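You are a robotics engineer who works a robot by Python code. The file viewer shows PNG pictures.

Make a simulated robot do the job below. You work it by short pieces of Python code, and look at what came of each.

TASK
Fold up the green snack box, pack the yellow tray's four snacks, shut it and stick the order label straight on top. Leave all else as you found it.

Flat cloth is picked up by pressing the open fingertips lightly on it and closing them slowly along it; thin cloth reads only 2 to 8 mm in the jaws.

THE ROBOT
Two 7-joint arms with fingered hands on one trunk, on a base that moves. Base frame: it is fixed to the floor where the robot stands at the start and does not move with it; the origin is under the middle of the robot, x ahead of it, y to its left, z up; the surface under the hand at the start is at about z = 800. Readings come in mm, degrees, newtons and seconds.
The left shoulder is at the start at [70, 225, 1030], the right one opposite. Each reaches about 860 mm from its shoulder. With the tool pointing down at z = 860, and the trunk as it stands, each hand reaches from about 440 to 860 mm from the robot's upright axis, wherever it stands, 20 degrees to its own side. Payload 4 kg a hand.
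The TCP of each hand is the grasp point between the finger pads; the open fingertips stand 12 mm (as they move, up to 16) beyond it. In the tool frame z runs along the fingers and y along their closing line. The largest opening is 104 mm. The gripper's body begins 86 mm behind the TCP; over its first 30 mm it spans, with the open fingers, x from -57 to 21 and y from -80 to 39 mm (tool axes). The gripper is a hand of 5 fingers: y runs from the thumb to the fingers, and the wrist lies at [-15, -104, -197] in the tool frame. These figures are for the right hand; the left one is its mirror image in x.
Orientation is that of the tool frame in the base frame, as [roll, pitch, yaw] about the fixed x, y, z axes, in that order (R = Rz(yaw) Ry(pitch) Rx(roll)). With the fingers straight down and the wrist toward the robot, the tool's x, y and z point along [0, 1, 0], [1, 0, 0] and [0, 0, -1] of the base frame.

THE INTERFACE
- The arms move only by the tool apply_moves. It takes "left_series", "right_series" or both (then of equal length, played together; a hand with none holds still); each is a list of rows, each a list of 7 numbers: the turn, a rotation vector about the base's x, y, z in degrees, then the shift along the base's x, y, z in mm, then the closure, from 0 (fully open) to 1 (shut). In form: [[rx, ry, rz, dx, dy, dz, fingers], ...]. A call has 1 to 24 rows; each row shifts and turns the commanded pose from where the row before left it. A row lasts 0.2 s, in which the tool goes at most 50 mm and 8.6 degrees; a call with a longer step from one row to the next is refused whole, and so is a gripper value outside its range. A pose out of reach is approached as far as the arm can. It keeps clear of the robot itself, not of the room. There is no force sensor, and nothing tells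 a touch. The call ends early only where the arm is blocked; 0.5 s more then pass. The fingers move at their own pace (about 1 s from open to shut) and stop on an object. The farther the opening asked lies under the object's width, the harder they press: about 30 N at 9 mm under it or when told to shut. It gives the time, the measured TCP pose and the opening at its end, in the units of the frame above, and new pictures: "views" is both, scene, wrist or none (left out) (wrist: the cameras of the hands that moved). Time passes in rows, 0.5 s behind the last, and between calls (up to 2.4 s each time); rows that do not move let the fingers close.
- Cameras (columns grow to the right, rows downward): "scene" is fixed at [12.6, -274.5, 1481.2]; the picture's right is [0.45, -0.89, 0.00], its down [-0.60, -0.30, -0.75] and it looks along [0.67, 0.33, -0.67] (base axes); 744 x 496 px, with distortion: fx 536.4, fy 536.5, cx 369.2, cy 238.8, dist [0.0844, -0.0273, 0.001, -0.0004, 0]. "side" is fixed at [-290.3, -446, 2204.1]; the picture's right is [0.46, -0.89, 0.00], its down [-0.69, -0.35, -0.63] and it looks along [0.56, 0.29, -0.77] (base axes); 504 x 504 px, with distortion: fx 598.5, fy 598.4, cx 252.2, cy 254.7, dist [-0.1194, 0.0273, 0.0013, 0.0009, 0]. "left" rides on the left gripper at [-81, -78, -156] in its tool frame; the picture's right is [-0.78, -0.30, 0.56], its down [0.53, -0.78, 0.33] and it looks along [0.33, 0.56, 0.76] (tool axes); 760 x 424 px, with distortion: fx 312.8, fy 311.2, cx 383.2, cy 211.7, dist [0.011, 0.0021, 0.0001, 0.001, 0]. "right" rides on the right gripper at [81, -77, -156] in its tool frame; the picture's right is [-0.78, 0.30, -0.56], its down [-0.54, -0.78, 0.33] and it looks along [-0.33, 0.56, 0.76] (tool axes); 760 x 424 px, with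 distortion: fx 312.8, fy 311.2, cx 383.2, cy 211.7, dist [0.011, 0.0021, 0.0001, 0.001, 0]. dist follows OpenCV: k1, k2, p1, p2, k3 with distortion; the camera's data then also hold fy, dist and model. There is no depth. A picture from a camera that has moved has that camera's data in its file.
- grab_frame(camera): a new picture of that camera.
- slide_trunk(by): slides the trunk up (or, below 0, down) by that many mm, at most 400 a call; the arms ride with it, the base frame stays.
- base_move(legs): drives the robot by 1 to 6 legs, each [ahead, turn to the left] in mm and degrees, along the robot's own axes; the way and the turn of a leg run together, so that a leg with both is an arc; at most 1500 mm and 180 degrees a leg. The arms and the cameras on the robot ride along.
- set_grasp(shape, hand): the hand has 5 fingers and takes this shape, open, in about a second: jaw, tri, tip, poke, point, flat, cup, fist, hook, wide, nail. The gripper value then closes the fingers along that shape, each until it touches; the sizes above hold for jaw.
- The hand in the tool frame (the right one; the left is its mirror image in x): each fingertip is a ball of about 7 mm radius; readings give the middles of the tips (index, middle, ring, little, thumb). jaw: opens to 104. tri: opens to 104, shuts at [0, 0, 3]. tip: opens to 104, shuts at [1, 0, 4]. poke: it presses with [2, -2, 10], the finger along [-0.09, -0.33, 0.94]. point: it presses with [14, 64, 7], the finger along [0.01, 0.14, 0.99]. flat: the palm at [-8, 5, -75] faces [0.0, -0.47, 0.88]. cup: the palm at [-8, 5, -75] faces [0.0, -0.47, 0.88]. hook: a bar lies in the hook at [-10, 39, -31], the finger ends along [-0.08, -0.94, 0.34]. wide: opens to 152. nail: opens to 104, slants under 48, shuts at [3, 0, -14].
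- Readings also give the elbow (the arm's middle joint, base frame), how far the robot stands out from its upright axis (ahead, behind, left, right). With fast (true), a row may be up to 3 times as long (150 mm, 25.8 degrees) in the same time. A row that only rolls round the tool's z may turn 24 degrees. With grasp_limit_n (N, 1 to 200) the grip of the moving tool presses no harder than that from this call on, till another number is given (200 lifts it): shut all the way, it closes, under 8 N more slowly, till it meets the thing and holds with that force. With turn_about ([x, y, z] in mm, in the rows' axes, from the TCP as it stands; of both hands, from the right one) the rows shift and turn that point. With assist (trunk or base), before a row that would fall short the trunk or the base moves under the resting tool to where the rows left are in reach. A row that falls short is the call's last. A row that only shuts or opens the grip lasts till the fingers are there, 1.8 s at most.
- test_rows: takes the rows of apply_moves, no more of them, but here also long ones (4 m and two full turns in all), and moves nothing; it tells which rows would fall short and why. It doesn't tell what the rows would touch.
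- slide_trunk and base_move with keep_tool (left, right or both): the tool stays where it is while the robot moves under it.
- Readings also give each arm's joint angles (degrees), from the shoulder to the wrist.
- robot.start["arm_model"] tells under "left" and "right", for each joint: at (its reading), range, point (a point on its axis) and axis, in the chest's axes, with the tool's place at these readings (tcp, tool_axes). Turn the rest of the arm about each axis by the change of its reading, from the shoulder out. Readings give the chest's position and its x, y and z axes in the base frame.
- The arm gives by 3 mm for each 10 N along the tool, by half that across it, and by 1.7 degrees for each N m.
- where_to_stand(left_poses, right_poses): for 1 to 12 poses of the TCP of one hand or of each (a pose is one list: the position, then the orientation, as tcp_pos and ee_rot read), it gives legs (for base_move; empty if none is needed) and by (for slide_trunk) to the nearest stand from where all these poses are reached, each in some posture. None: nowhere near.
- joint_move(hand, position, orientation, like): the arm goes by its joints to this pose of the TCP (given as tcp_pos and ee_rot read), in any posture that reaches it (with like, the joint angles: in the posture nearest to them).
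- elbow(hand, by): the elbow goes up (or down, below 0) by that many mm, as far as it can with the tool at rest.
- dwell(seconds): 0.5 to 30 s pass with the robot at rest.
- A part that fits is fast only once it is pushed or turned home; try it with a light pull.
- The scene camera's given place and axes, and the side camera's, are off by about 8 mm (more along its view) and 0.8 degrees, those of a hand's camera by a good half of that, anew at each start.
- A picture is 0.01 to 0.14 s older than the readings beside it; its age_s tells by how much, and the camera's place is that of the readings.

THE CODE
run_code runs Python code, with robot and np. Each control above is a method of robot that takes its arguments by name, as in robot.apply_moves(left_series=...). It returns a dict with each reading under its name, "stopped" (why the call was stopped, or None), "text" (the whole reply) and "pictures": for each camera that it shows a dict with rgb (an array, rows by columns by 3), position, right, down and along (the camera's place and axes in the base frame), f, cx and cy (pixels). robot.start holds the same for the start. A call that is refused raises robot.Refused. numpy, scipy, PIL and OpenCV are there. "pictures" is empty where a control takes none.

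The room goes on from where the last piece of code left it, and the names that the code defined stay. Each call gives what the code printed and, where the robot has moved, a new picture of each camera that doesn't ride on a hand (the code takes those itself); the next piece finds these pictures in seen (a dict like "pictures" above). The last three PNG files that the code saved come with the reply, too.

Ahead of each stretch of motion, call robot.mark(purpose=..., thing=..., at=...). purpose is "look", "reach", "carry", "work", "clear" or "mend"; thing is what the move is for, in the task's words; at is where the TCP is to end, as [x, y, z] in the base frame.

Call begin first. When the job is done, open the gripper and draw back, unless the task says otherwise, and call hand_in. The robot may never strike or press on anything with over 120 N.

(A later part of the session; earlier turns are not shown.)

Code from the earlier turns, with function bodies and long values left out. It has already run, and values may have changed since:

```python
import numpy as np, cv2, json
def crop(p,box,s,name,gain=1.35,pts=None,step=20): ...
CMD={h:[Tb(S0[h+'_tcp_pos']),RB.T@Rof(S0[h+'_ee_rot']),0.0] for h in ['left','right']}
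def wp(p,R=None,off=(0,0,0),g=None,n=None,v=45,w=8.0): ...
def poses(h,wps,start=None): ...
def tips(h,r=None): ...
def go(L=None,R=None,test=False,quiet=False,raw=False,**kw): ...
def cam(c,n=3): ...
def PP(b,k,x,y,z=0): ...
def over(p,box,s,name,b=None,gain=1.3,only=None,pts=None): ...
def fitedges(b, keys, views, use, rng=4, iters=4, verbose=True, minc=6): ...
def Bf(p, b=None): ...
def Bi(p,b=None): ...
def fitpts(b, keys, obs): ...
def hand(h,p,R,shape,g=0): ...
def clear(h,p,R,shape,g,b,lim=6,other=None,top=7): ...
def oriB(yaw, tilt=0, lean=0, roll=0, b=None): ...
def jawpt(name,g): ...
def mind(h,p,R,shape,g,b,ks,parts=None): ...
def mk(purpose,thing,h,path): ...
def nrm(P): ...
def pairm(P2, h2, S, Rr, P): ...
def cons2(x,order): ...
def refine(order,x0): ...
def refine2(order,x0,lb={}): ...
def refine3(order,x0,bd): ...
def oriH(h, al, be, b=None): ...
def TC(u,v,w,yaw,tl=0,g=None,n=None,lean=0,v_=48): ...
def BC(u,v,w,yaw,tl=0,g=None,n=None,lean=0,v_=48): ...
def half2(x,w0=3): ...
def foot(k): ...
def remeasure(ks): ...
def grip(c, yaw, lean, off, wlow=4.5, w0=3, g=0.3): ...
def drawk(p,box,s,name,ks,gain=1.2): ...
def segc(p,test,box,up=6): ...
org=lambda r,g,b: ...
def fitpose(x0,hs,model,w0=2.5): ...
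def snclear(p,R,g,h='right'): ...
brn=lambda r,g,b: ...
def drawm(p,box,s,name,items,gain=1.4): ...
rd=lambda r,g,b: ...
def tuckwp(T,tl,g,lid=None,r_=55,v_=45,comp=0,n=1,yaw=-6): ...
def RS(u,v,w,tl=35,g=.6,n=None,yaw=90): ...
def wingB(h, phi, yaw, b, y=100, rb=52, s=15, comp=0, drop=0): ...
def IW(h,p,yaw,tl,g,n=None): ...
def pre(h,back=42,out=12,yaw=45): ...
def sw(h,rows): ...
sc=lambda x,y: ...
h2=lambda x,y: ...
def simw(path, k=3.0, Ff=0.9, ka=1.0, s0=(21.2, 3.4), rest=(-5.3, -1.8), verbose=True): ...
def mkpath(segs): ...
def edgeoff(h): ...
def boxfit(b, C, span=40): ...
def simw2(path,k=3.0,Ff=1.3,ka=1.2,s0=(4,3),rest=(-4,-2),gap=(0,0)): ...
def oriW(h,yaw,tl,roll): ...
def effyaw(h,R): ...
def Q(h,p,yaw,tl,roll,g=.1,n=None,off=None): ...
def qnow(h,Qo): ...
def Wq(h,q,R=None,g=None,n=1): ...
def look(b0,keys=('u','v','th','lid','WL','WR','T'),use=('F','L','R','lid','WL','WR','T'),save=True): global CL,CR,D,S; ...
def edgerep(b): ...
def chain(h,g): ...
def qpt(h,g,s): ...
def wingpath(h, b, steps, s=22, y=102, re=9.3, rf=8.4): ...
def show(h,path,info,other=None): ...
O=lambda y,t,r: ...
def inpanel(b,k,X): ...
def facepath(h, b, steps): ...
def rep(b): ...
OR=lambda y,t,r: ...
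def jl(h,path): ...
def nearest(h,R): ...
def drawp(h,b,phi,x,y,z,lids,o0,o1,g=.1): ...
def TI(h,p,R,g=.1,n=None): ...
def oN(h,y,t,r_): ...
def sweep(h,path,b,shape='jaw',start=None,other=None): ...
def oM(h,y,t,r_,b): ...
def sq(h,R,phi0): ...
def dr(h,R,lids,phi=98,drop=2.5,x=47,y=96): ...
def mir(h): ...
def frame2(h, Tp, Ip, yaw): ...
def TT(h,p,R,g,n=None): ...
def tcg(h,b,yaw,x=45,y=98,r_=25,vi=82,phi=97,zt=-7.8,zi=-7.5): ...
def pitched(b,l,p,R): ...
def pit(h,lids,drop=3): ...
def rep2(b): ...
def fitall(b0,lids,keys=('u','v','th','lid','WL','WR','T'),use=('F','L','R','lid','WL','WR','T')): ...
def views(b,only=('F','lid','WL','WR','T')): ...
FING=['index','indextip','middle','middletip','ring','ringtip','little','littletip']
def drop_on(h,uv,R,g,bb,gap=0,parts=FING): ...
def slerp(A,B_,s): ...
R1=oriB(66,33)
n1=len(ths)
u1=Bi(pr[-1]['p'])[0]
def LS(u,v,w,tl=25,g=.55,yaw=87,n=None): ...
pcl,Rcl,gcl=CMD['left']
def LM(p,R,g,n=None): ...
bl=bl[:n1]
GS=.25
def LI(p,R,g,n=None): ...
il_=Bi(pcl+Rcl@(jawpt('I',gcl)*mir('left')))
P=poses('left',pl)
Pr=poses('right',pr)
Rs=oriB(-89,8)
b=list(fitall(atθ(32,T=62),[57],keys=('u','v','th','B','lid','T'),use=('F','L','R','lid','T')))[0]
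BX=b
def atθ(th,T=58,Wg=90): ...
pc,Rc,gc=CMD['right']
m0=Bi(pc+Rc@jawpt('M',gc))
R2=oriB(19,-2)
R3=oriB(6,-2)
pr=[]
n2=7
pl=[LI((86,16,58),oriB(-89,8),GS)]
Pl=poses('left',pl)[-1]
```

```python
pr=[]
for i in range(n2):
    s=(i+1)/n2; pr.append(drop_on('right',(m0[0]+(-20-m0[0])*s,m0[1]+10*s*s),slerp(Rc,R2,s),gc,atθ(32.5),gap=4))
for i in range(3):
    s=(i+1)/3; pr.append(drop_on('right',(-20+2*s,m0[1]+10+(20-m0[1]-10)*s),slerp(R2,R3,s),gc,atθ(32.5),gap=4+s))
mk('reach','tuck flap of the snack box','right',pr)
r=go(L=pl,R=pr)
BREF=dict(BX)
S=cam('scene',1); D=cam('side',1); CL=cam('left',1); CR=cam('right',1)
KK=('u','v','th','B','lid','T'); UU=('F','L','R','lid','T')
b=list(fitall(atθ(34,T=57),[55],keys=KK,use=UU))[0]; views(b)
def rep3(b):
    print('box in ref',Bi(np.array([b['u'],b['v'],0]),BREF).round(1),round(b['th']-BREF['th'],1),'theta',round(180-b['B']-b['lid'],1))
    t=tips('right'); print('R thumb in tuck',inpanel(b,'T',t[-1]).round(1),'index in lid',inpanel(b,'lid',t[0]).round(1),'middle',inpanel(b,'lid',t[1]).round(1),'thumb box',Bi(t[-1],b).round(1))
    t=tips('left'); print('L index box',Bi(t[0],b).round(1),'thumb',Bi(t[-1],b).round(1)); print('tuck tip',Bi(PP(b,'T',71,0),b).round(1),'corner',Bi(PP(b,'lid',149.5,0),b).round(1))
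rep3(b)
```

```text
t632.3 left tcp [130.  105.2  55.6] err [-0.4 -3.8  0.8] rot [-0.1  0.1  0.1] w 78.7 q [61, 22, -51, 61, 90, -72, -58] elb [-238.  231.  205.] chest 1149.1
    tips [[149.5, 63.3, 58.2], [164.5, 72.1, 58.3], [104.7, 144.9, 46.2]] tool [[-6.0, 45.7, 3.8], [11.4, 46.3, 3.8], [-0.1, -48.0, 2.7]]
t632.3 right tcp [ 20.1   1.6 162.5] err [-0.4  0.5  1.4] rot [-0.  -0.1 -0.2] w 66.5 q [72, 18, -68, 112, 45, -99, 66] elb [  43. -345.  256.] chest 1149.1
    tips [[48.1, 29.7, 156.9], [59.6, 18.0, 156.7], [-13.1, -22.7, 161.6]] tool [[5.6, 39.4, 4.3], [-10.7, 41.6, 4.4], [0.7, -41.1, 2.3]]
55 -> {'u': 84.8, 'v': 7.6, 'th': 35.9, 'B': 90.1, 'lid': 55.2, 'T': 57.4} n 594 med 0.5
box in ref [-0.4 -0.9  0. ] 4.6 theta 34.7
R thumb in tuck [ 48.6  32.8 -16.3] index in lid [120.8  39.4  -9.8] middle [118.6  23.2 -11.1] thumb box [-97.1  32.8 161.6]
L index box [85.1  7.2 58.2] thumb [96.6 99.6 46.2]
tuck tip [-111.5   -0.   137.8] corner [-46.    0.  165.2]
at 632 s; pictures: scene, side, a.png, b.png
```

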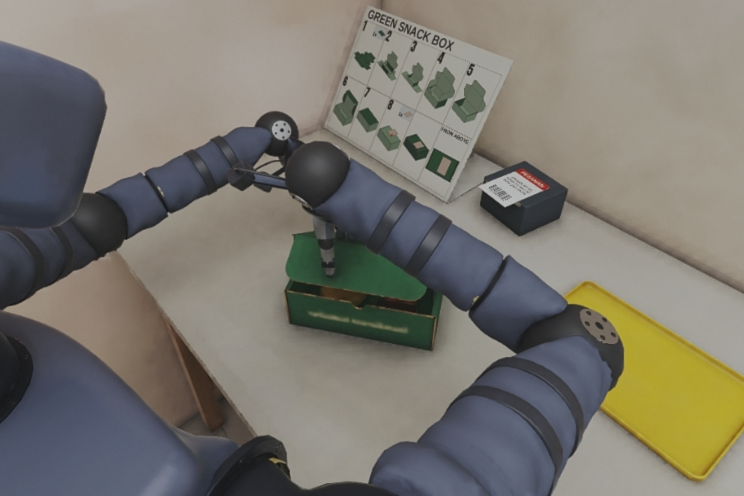

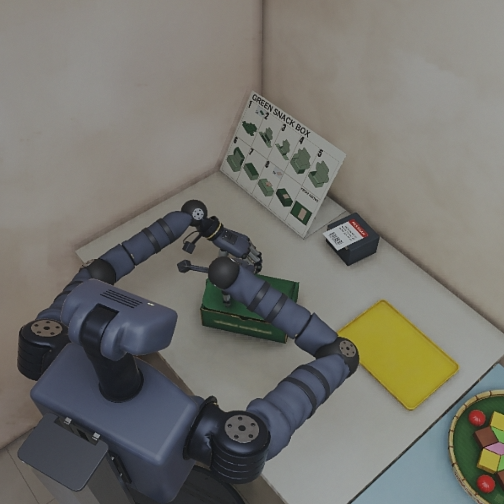

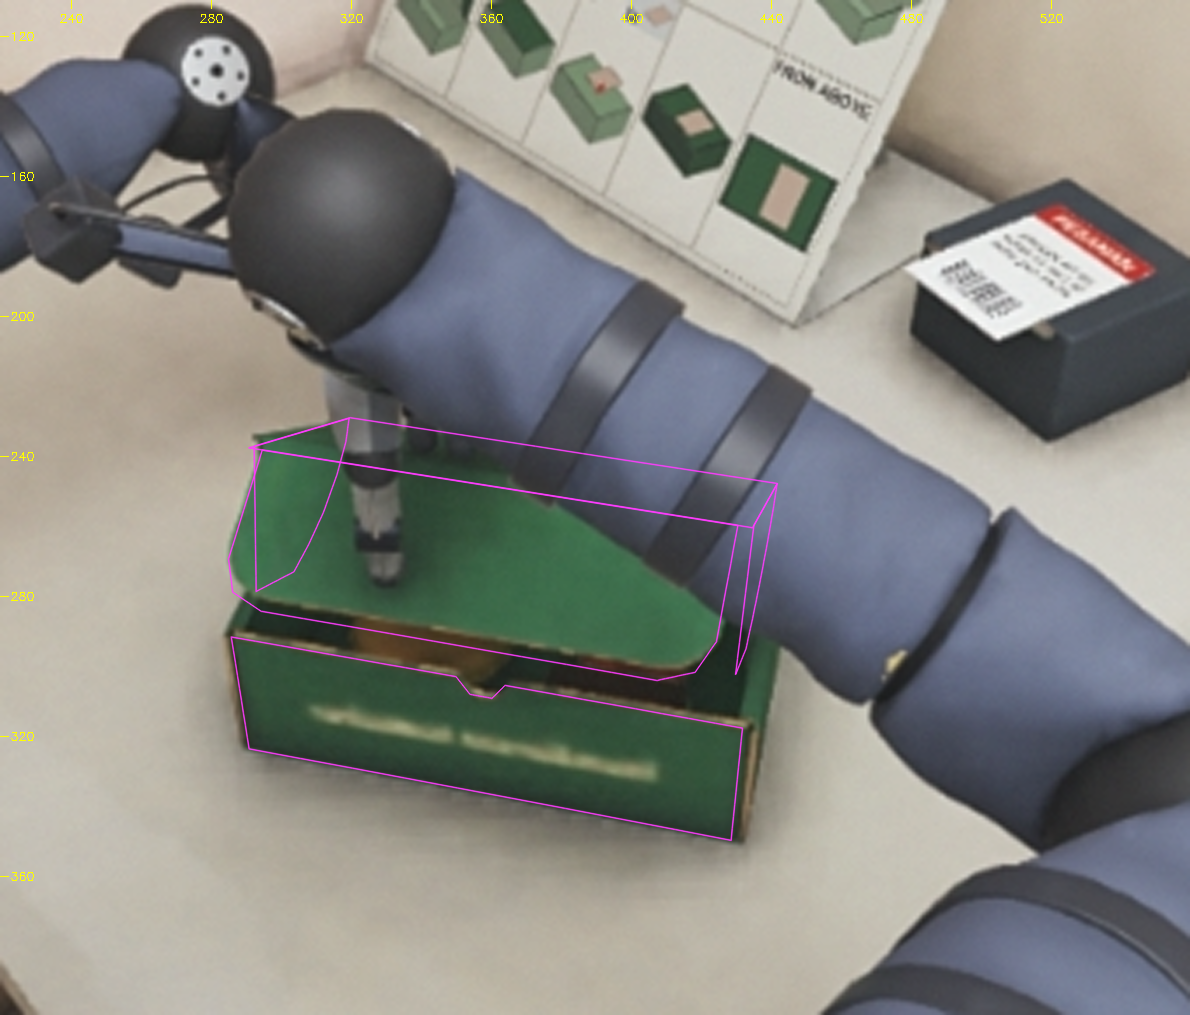

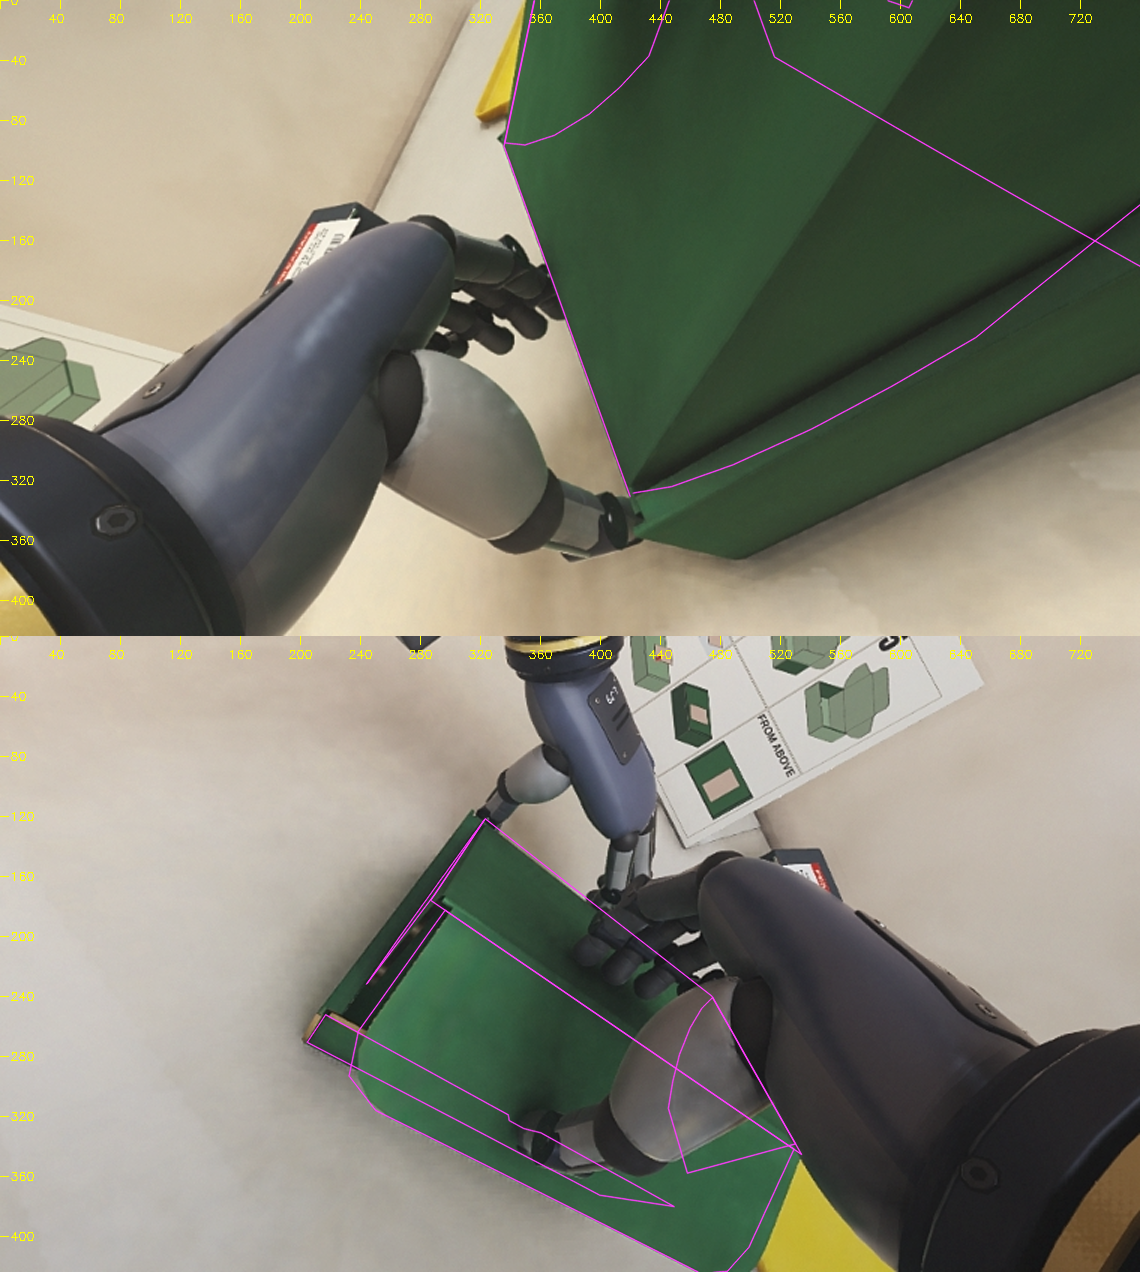

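```python
b2=fitedges(dict(b,lid=b['lid']-1.5,T=55),['u','v','th','B','lid','T'],[S,D,CL,CR],list(UU),rng=5); b2=fitedges(b2,['u','v','th','B','lid','T'],[S,D,CL,CR],list(UU),rng=3); views(b2); rep3(b2)
BX=b2
def atθ(th,T=58,Wg=90,B=90.): return dict(BX,B=B,lid=180-B-th,T=T,WL=Wg,WR=Wg)
def thumb_on(bb,r_,v_,gap,yaw=2,z=-8.2,g=None):
    g=CMD['right'][2] if g is None else g; Tp=PP(bb,'T',r_,v_,z); best=None
    for tl in np.arange(45,-15,-0.25):
        R=oriB(yaw,tl); p=Tp-R@jawpt('T',g); d=mind('right',p,R,'jaw',g,bb,['lid'],FING)[0]
        if d<=gap: break
    return wp(Tp,R,off=jawpt('T',g),g=g,n=None,v=48,w=8.4),tl
seq=[(59,35.5,52,1),(70,34.5,51,1.5),(82,33.5,50,2),(94,32.5,48.8,2),(104,31.8,47.8,1.5),(113,31,47,0.5)]
pr=[]
for T_,th,r_,gap in seq:
    bb=atθ(th,T_); k,tl=thumb_on(bb,r_,30,gap); pr.append(k); p=k['p']-k['R']@k['off']
    print(T_,th,'tilt',tl,'thumb',Bi(k['p']).round(0),'tip',Bi(PP(bb,'T',71,0)).round(0),'mid y',inpanel(bb,'lid',p+k['R']@jawpt('M',k['g'])).round(0),clear('right',p,k['R'],'jaw',k['g'],bb,lim=6,other=hand('left',*CMD['left'][:2],'jaw',GS)))
il_=Bi(CMD['left'][0]+CMD['left'][1]@(jawpt('I',GS)*mir('left'))); print(il_)
pl=[LI((86.5,il_[1],58),oriB(-88.5,8),GS)]
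go(L=pl,R=pr,test=True);
```

```text
{'u': 84.9, 'v': 7.6, 'th': 35.9, 'B': 90.2, 'lid': 54.1, 'T': 51.0} n 741 med 0.75
{'u': 84.8, 'v': 7.5, 'th': 35.9, 'B': 90.0, 'lid': 54.2, 'T': 51.0} n 617 med 0.5
box in ref [-0.5 -1.   0. ] 4.7 theta 35.8
R thumb in tuck [52.4 33.  -8.2] index in lid [120.9  39.5  -7.6] middle [118.8  23.3  -9. ] thumb box [-97.   33.  161.6]
L index box [85.1  7.3 58.2] thumb [96.7 99.7 46.2]
tuck tip [-112.9    0.   148.7] corner [-44.4   0.  167.4]
59 35.5 tilt 3.25 thumb [-96.  30. 154.] tip [-110.    0.  139.] mid y [119.  22.  -9.] thumbtip/T:-1 indextip/lid:1 middletip/lid:1 ringtip/lid:5
70 34.5 tilt 9.25 thumb [-92.  30. 142.] tip [-104.   -0.  123.] mid y [115.  22. -10.] thumbtip/T:-1 indextip/lid:2 middletip/lid:2 ringtip/lid:5
82 33.5 tilt 14.0 thumb [-87.  30. 131.] tip [-95.  -0. 109.] mid y [109.  22. -10.] thumbtip/T:-1 indextip/lid:2 middletip/lid:2 ringtip/lid:6
94 32.5 tilt 15.75 thumb [-80.  30. 121.] tip [-83.   0.  98.] mid y [ 99.  22. -10.] thumbtip/T:-1 indextip/lid:2 middletip/lid:2 ringtip/lid:6
104 31.8 tilt 15.0 thumb [-72.  30. 116.] tip [-72.  -0.  91.] mid y [ 89.  22. -10.] thumbtip/T:-1 indextip/lid:1 middletip/lid:1 ringtip/lid:5
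113 31 tilt 13.0 thumb [-66.  30. 112.] tip [-61.  -0.  87.] mid y [79. 22. -9.] thumbtip/T:-1 middletip/lid:0 indextip/lid:1 ringtip/lid:4
[87.56240944  9.96101718 58.        ]
6 rows; every row is in reach
left fingertips at the last pose, as now bent (base frame): [[636.0, 30.0, 859.0], [653.0, 34.0, 859.0], [670.0, 37.0, 863.0], [683.0, 43.0, 877.0], [620.0, 120.0, 847.0]]
right fingertips at the last pose, as now bent (base frame): [[561.0, 41.0, 929.0], [566.0, 24.0, 930.0], [569.0, 8.0, 934.0], [572.0, -6.0, 947.0], [485.0, 15.0, 912.0]]
at 632 s; pictures: scene, side, a.png, b.png
```

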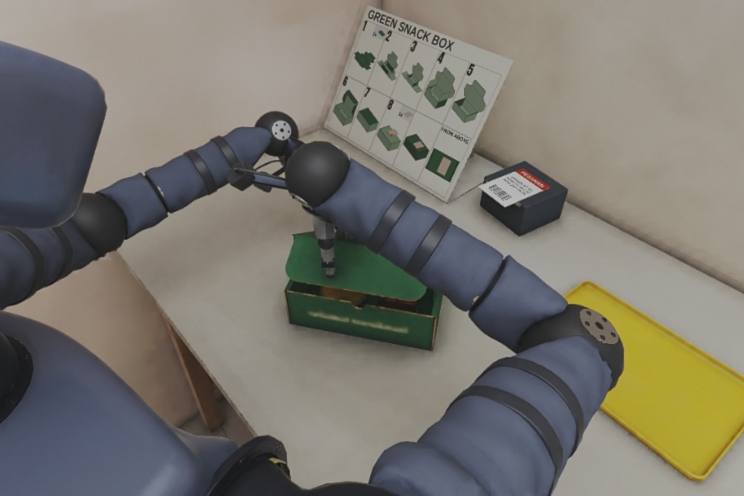

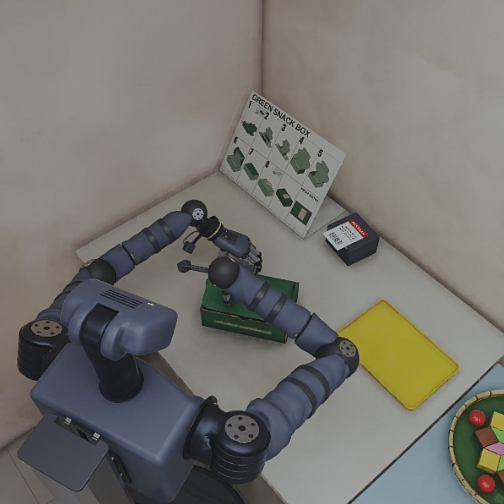

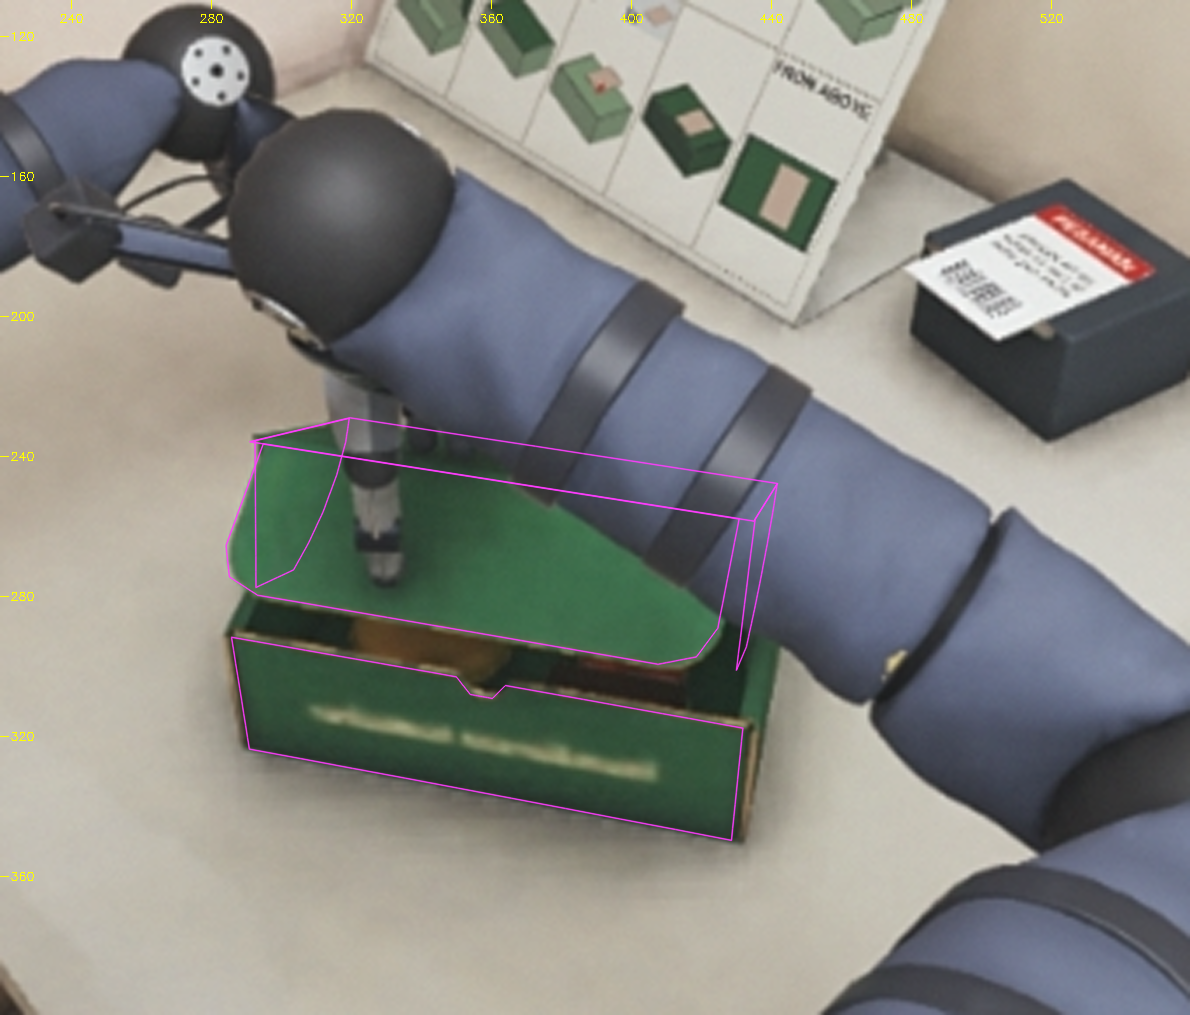

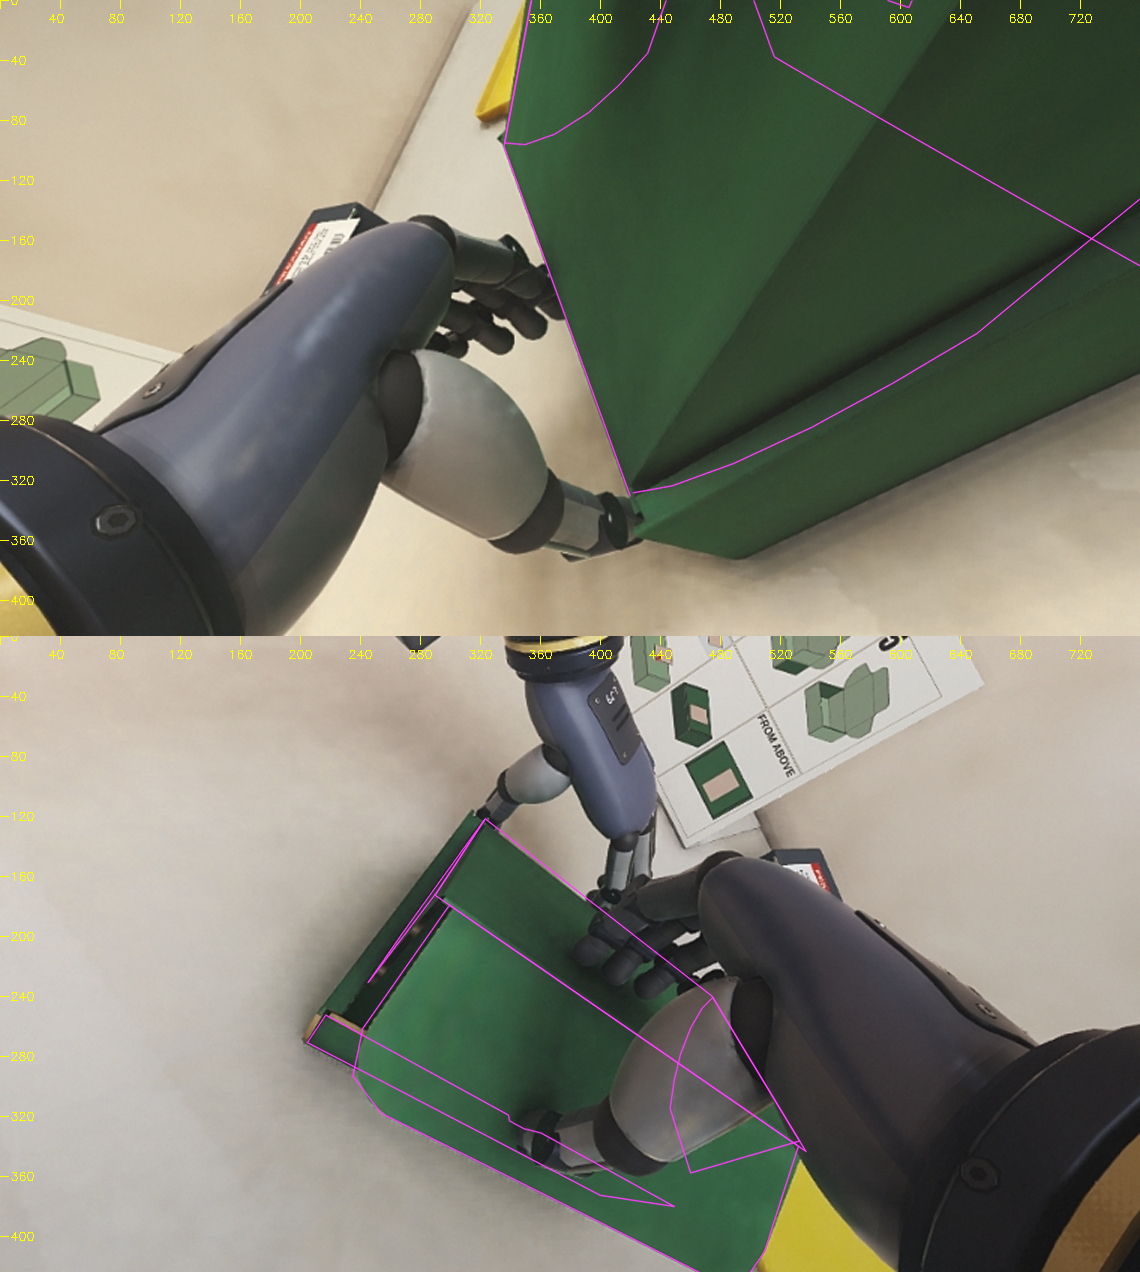

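```python
seq=[(60,35.3,52,1),(71,34.5,51,1.5),(82,33.5,50,2),(94,32.5,48.8,2),(104,31.8,47.8,1.5),(113,31,47,0.5)]
pr=[thumb_on(atθ(th,T_),r_,33,gap)[0] for T_,th,r_,gap in seq]
mk('work','tuck flap of the snack box','right',pr)
r=go(L=pl,R=pr)
BREF=dict(BX)
S=cam('scene',1); D=cam('side',1); CL=cam('left',1); CR=cam('right',1)
b=list(fitall(atθ(31,T=110),[59],keys=KK,use=UU))[0]; views(b); rep3(b)
crop(S,(270,220,460,360),6,'c.png',gain=2.0)
```

```text
t634.0 left tcp [124.5 105.2  55.6] err [-1.4 -1.3  0.8] rot [0.  0.1 0.2] w 79.7 q [59, 24, -51, 67, 87, -68, -50] elb [-248.  240.  198.] chest 1149.1
    tips [[147.7, 65.2, 58.1], [161.8, 75.4, 58.2], [95.6, 142.5, 46.3]] tool [[-6.0, 45.7, 3.8], [11.4, 46.3, 3.8], [-0.1, -48.0, 2.7]]
t634.0 right tcp [ 42.2  18.3 123.2] err [-0.8 -1.4  0.1] rot [-0.1  0.3  0.1] w 66.1 q [66, 21, -76, 115, 24, -87, 70] elb [  32. -368.  227.] chest 1149.1
    tips [[69.8, 46.9, 127.7], [79.6, 34.3, 128.8], [9.6, -7.4, 110.4]] tool [[5.6, 39.4, 4.3], [-10.4, 39.6, 3.2], [-0.2, -43.3, 3.4]]
59 -> {'u': 84.6, 'v': 7.6, 'th': 35.8, 'B': 92.1, 'lid': 55.8, 'T': 108.8} n 571 med 0.5
box in ref [-0.1  0.2  0. ] -0.1 theta 32.2
R thumb in tuck [52.  31.6 -5.4] index in lid [78.9 40.5 -6.7] middle [79.  24.5 -7.9] thumb box [-69.6  31.6 110.4]
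L index box [84.8  9.9 58.1] thumb [ 87.7 103.   46.3]
tuck tip [-68.8  -0.   90.6] corner [-52.3  -0.  159.6]
at 634 s; pictures: scene, side, a.png, b.png, c.png
```

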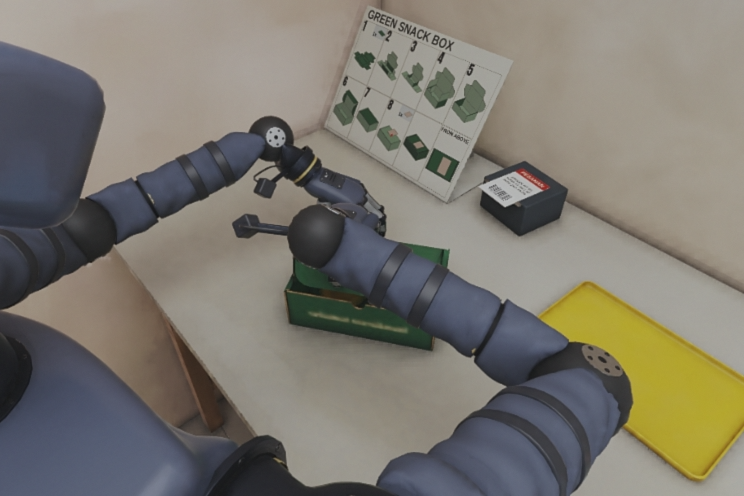

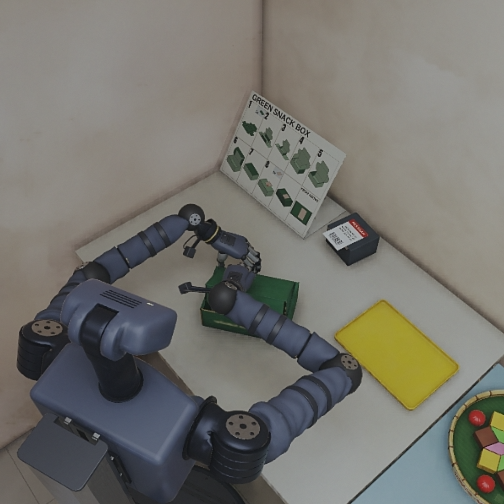

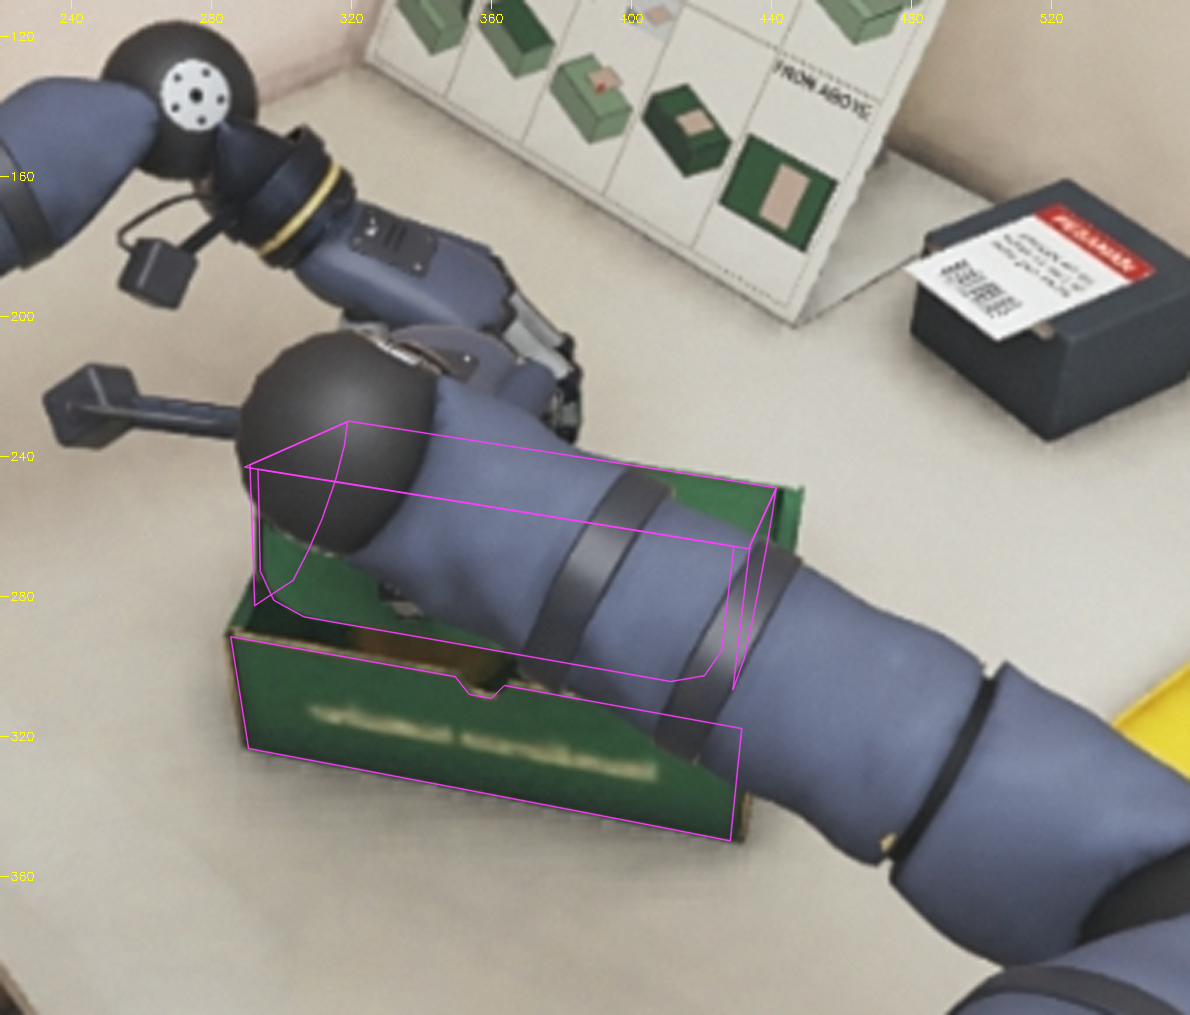

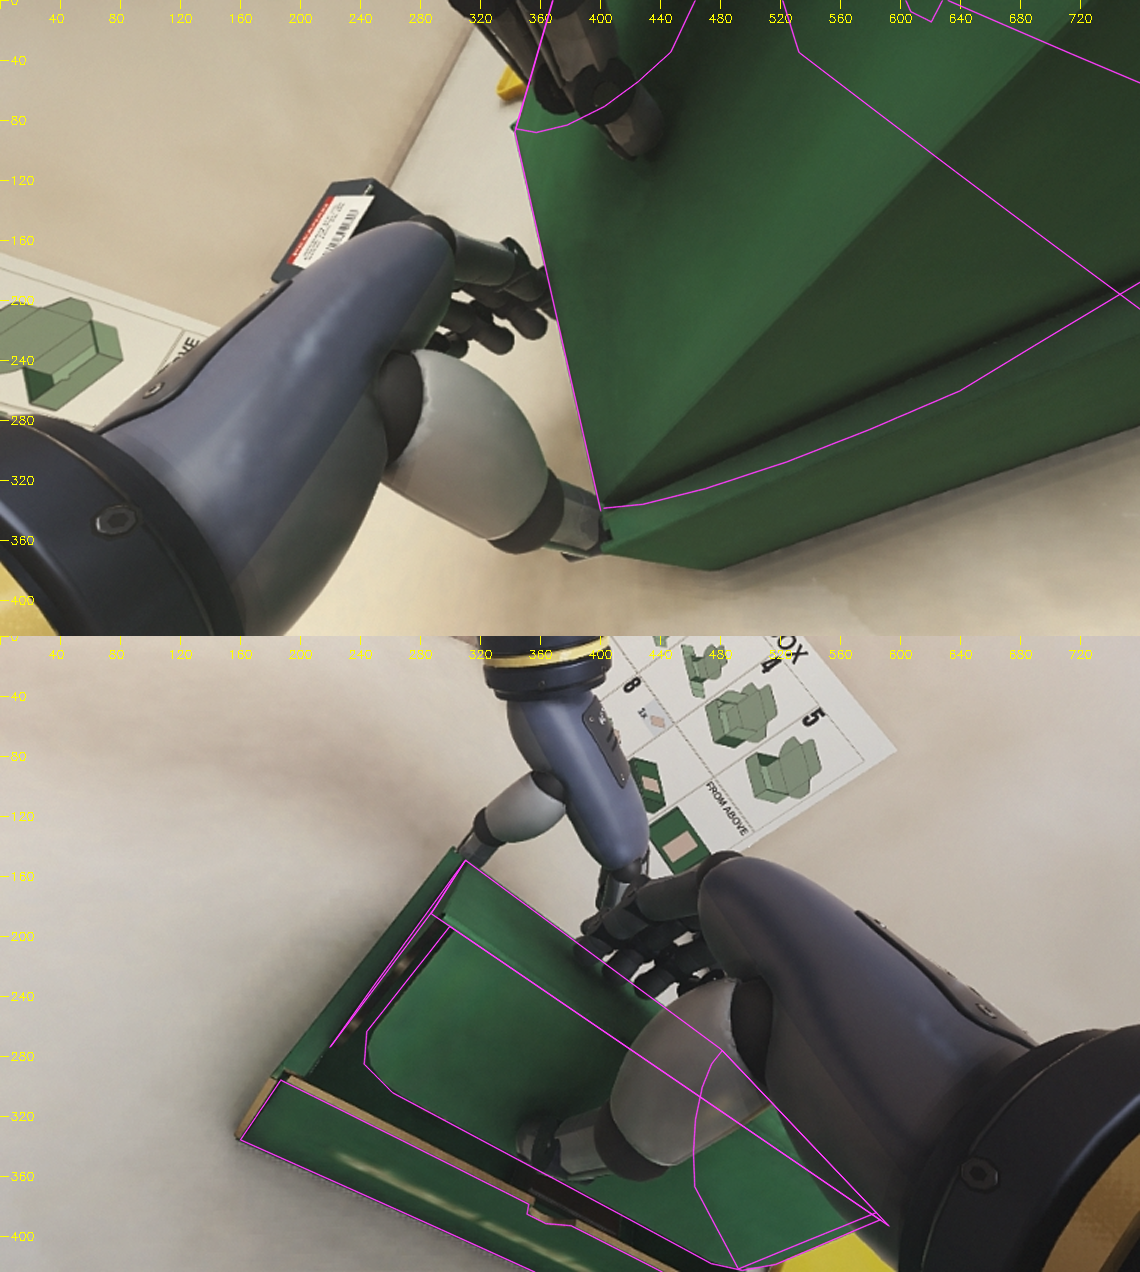

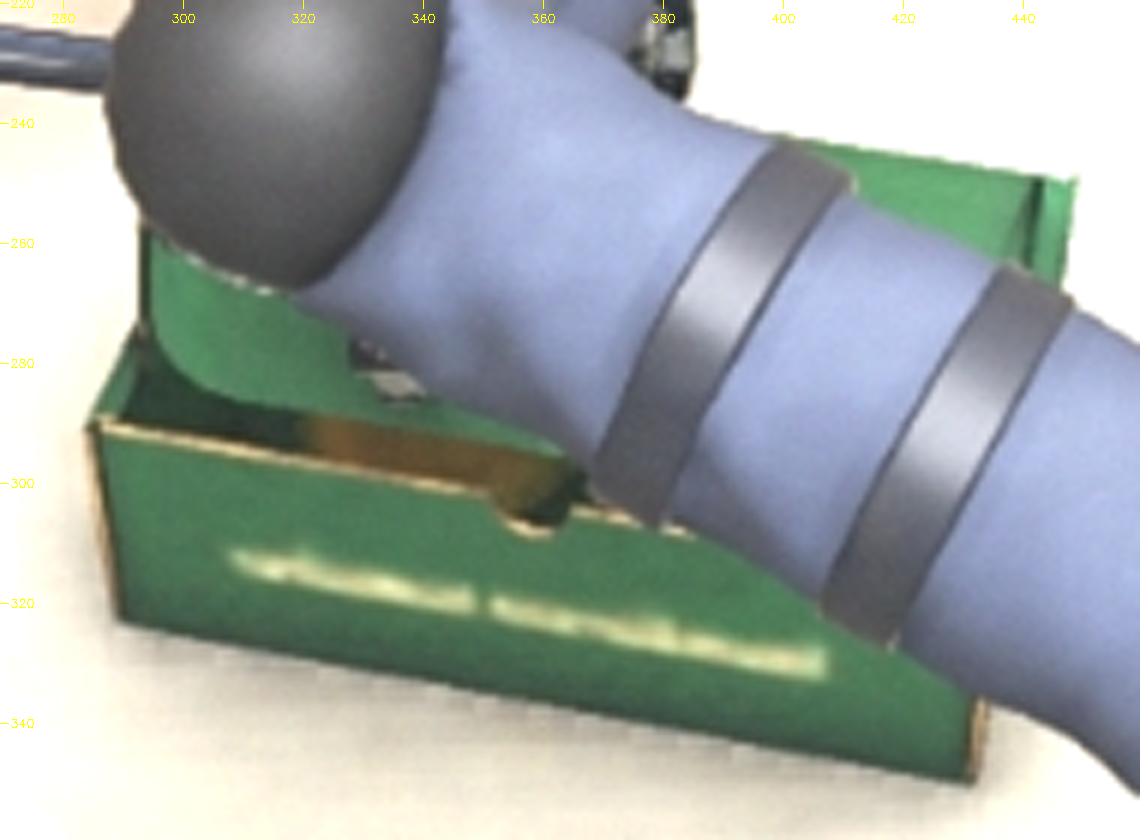

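```python
BX=b
def thumb_at(Tp,bb,gap,yaw=2):
    g=CMD['right'][2]
    for tl in np.arange(45,-15,-0.25):
        R=oriB(yaw,tl); p=Tp-R@jawpt('T',g); d=mind('right',p,R,'jaw',g,bb,['lid'],FING)[0]
        if d<=gap: break
    return wp(Tp,R,off=jawpt('T',g),g=g,n=None,v=48,w=8.4),tl
t0=Bi(CMD['right'][0]+CMD['right'][1]@jawpt('T',CMD['right'][2])); print(t0.round(1))
pr=[]
for th,du,w_ in ((29.2,0.5,104.7),(26.2,0.5,97.4),(23.3,0,90.2)):
    bb=atθ(th,108,B=92.); k,tl=thumb_at(Bf((t0[0]+du,t0[1],w_)),bb,-1.5); pr.append(k); p=k['p']-k['R']@k['off']
    print(th,tl,inpanel(bb,'lid',p+k['R']@jawpt('M',k['g'])).round(0),clear('right',p,k['R'],'jaw',k['g'],bb,lim=7,other=hand('left',*CMD['left'][:2],'jaw',GS)))
mk('work','lid of the snack box','right',pr)
r=go(R=pr)
BREF=dict(BX)
S=cam('scene',1); D=cam('side',1); CL=cam('left',1); CR=cam('right',1)
b=list(fitall(atθ(23.5,T=109,B=92.),[64.5],keys=KK,use=UU))[0]; views(b); rep3(b)
crop(CR,(140,150,620,424),2.5,'c.png',gain=1.8)
```

```text
[-65.8  32.6 111.6]
29.2 13.0 [73. 24. -7.] thumbtip/T:-8 middletip/lid:-2 indextip/lid:-1 ringtip/lid:2 thumb/T:3
26.2 15.5 [71. 24. -7.] thumbtip/T:-7 middletip/lid:-2 indextip/lid:-1 thumb/T:1 ringtip/lid:2
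23.3 18.5 [71. 24. -7.] thumbtip/T:-7 middletip/lid:-2 indextip/lid:-1 thumb/T:1 ringtip/lid:2
t635.1 right tcp [ 41.3  17.2 106.7] err [-0.8 -1.6  1.3] rot [0.2 0.  0. ] w 66.1 q [63, 23, -79, 117, 14, -84, 73] elb [  27. -382.  209.] chest 1148.8
    tips [[69.5, 47.0, 115.9], [80.6, 33.8, 115.6], [11.3, -5.7, 90.6]] tool [[6.3, 41.4, 4.2], [-11.0, 41.9, 4.7], [0.2, -40.9, 3.2]]
64.5 -> {'u': 85.1, 'v': 7.4, 'th': 35.9, 'B': 92.2, 'lid': 67.3, 'T': 109.3} n 518 med 0.5
box in ref [ 0.2 -0.5  0. ] 0.2 theta 20.5
R thumb in tuck [41.8 32.8 -0.6] index in lid [ 72.   41.3 -11.4] middle [ 70.7  24.  -11.5] thumb box [-67.4  32.8  90.6]
L index box [84.6 11.1 58.8] thumb [ 87.8 103.6  46.1]
tuck tip [-67.5  -0.   61.5] corner [-66.    0.  132.4]
at 635 s; pictures: scene, side, a.png, b.png, c.png
```

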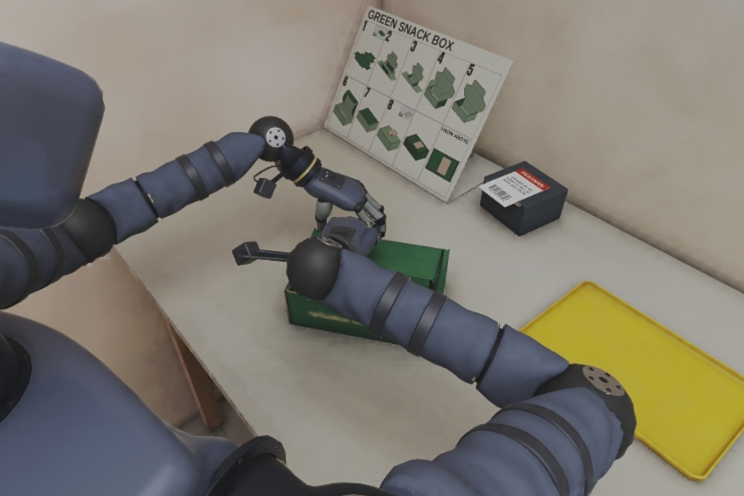

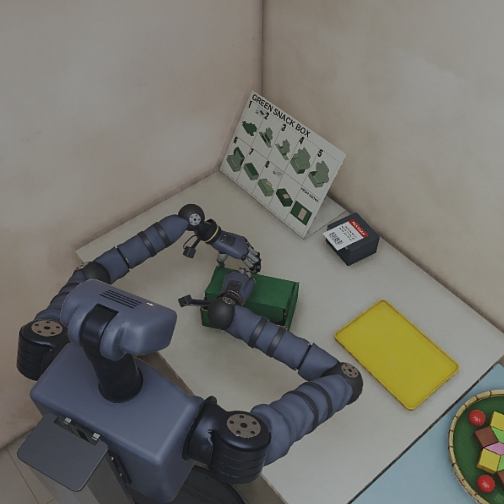

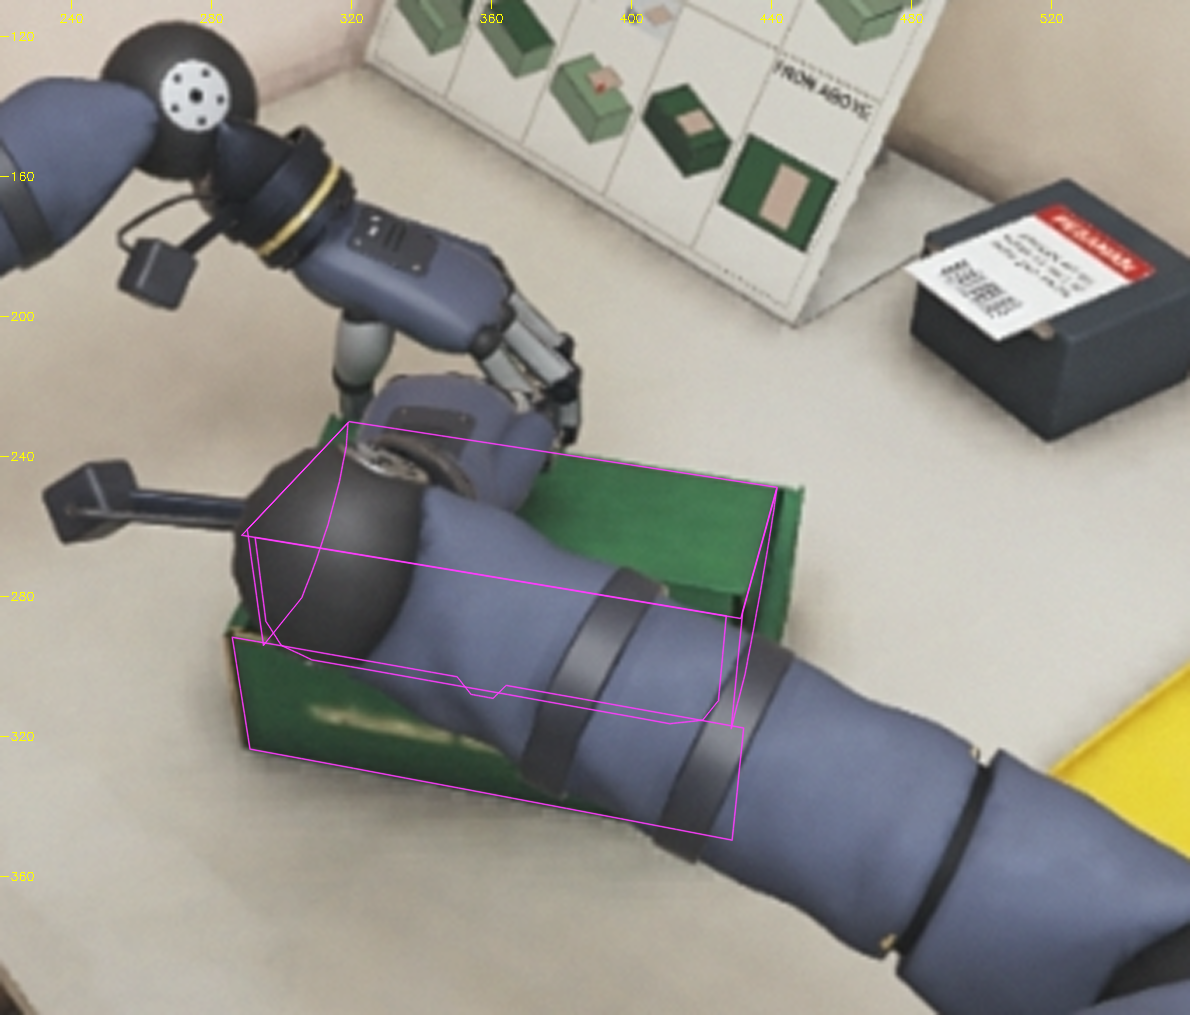

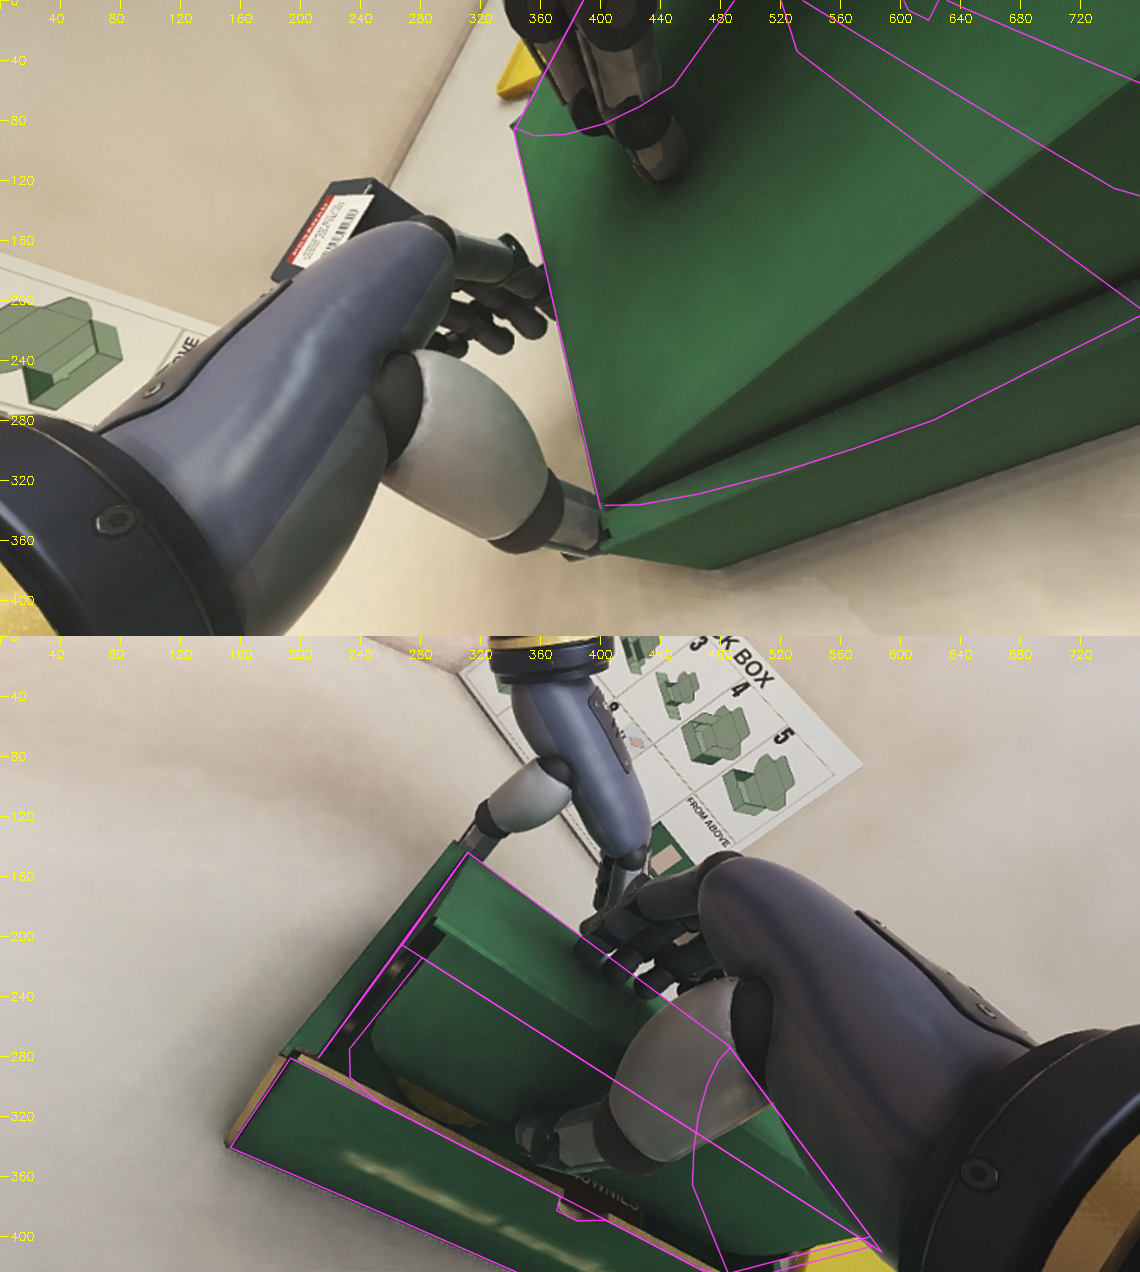

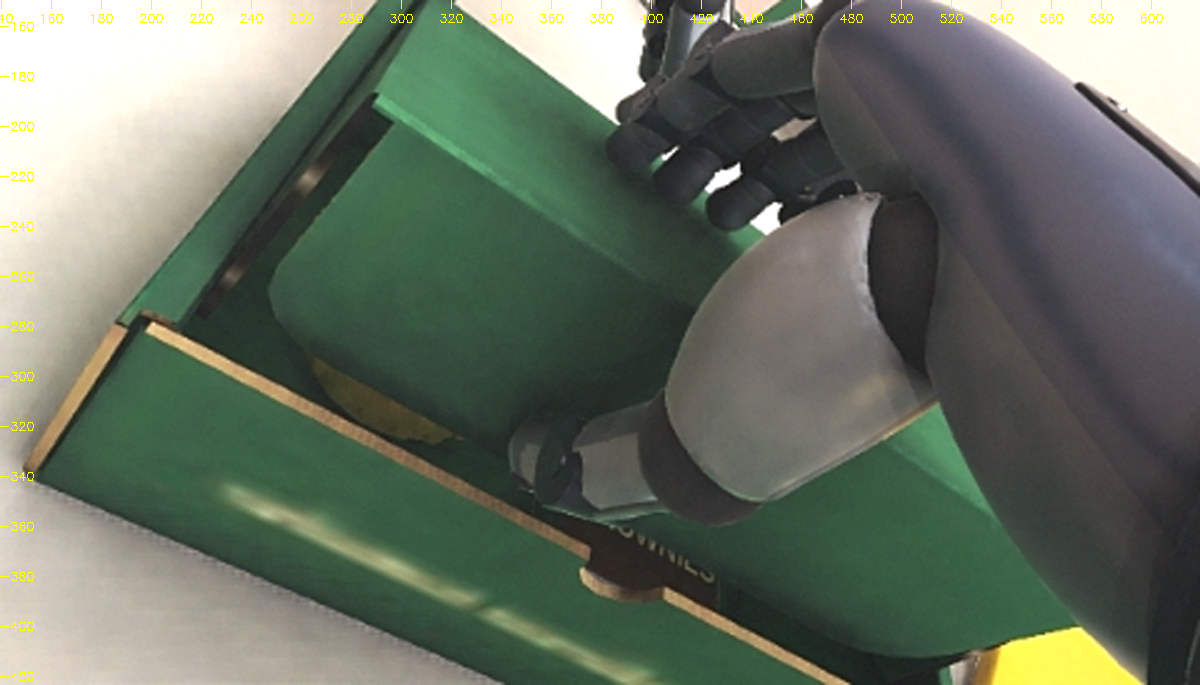

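```python
obs=[(CR,'lid',149.5,108,(290,187.5)),(CR,'T',51,102,(247.5,266)),(S,'lid',149.5,-108,(220+745/3.5,110+596/3.5)),(CR,'lid',0,108,(311,144))]
b=fitpts(dict(b,lid=62,T=110),['B','lid','T'],obs)
b=fitedges(b,['B','lid','T'],[S,D,CL,CR],['lid','T'],rng=3); views(b); rep3(b)
over(CR,(140,150,620,424),2.5,'c.png',b=b,gain=1.8,only=['T','lid','F'])
```

```text
{'B': 92.7, 'lid': 62.8, 'T': 109.7} 8.4
{'B': 92.2, 'lid': 63.2, 'T': 108.6} n 188 med 0.5
box in ref [ 0.2 -0.5  0. ] 0.2 theta 24.6
R thumb in tuck [51.9 32.8 -0.1] index in lid [72.6 41.3 -6.3] middle [71.3 24.  -6.5] thumb box [-67.4  32.8  90.6]
L index box [84.6 11.1 58.8] thumb [ 87.8 103.6  46.1]
tuck tip [-69.4   0.   71.6] corner [-61.9  -0.  142.3]
at 635 s; pictures: a.png, b.png, c.png
```

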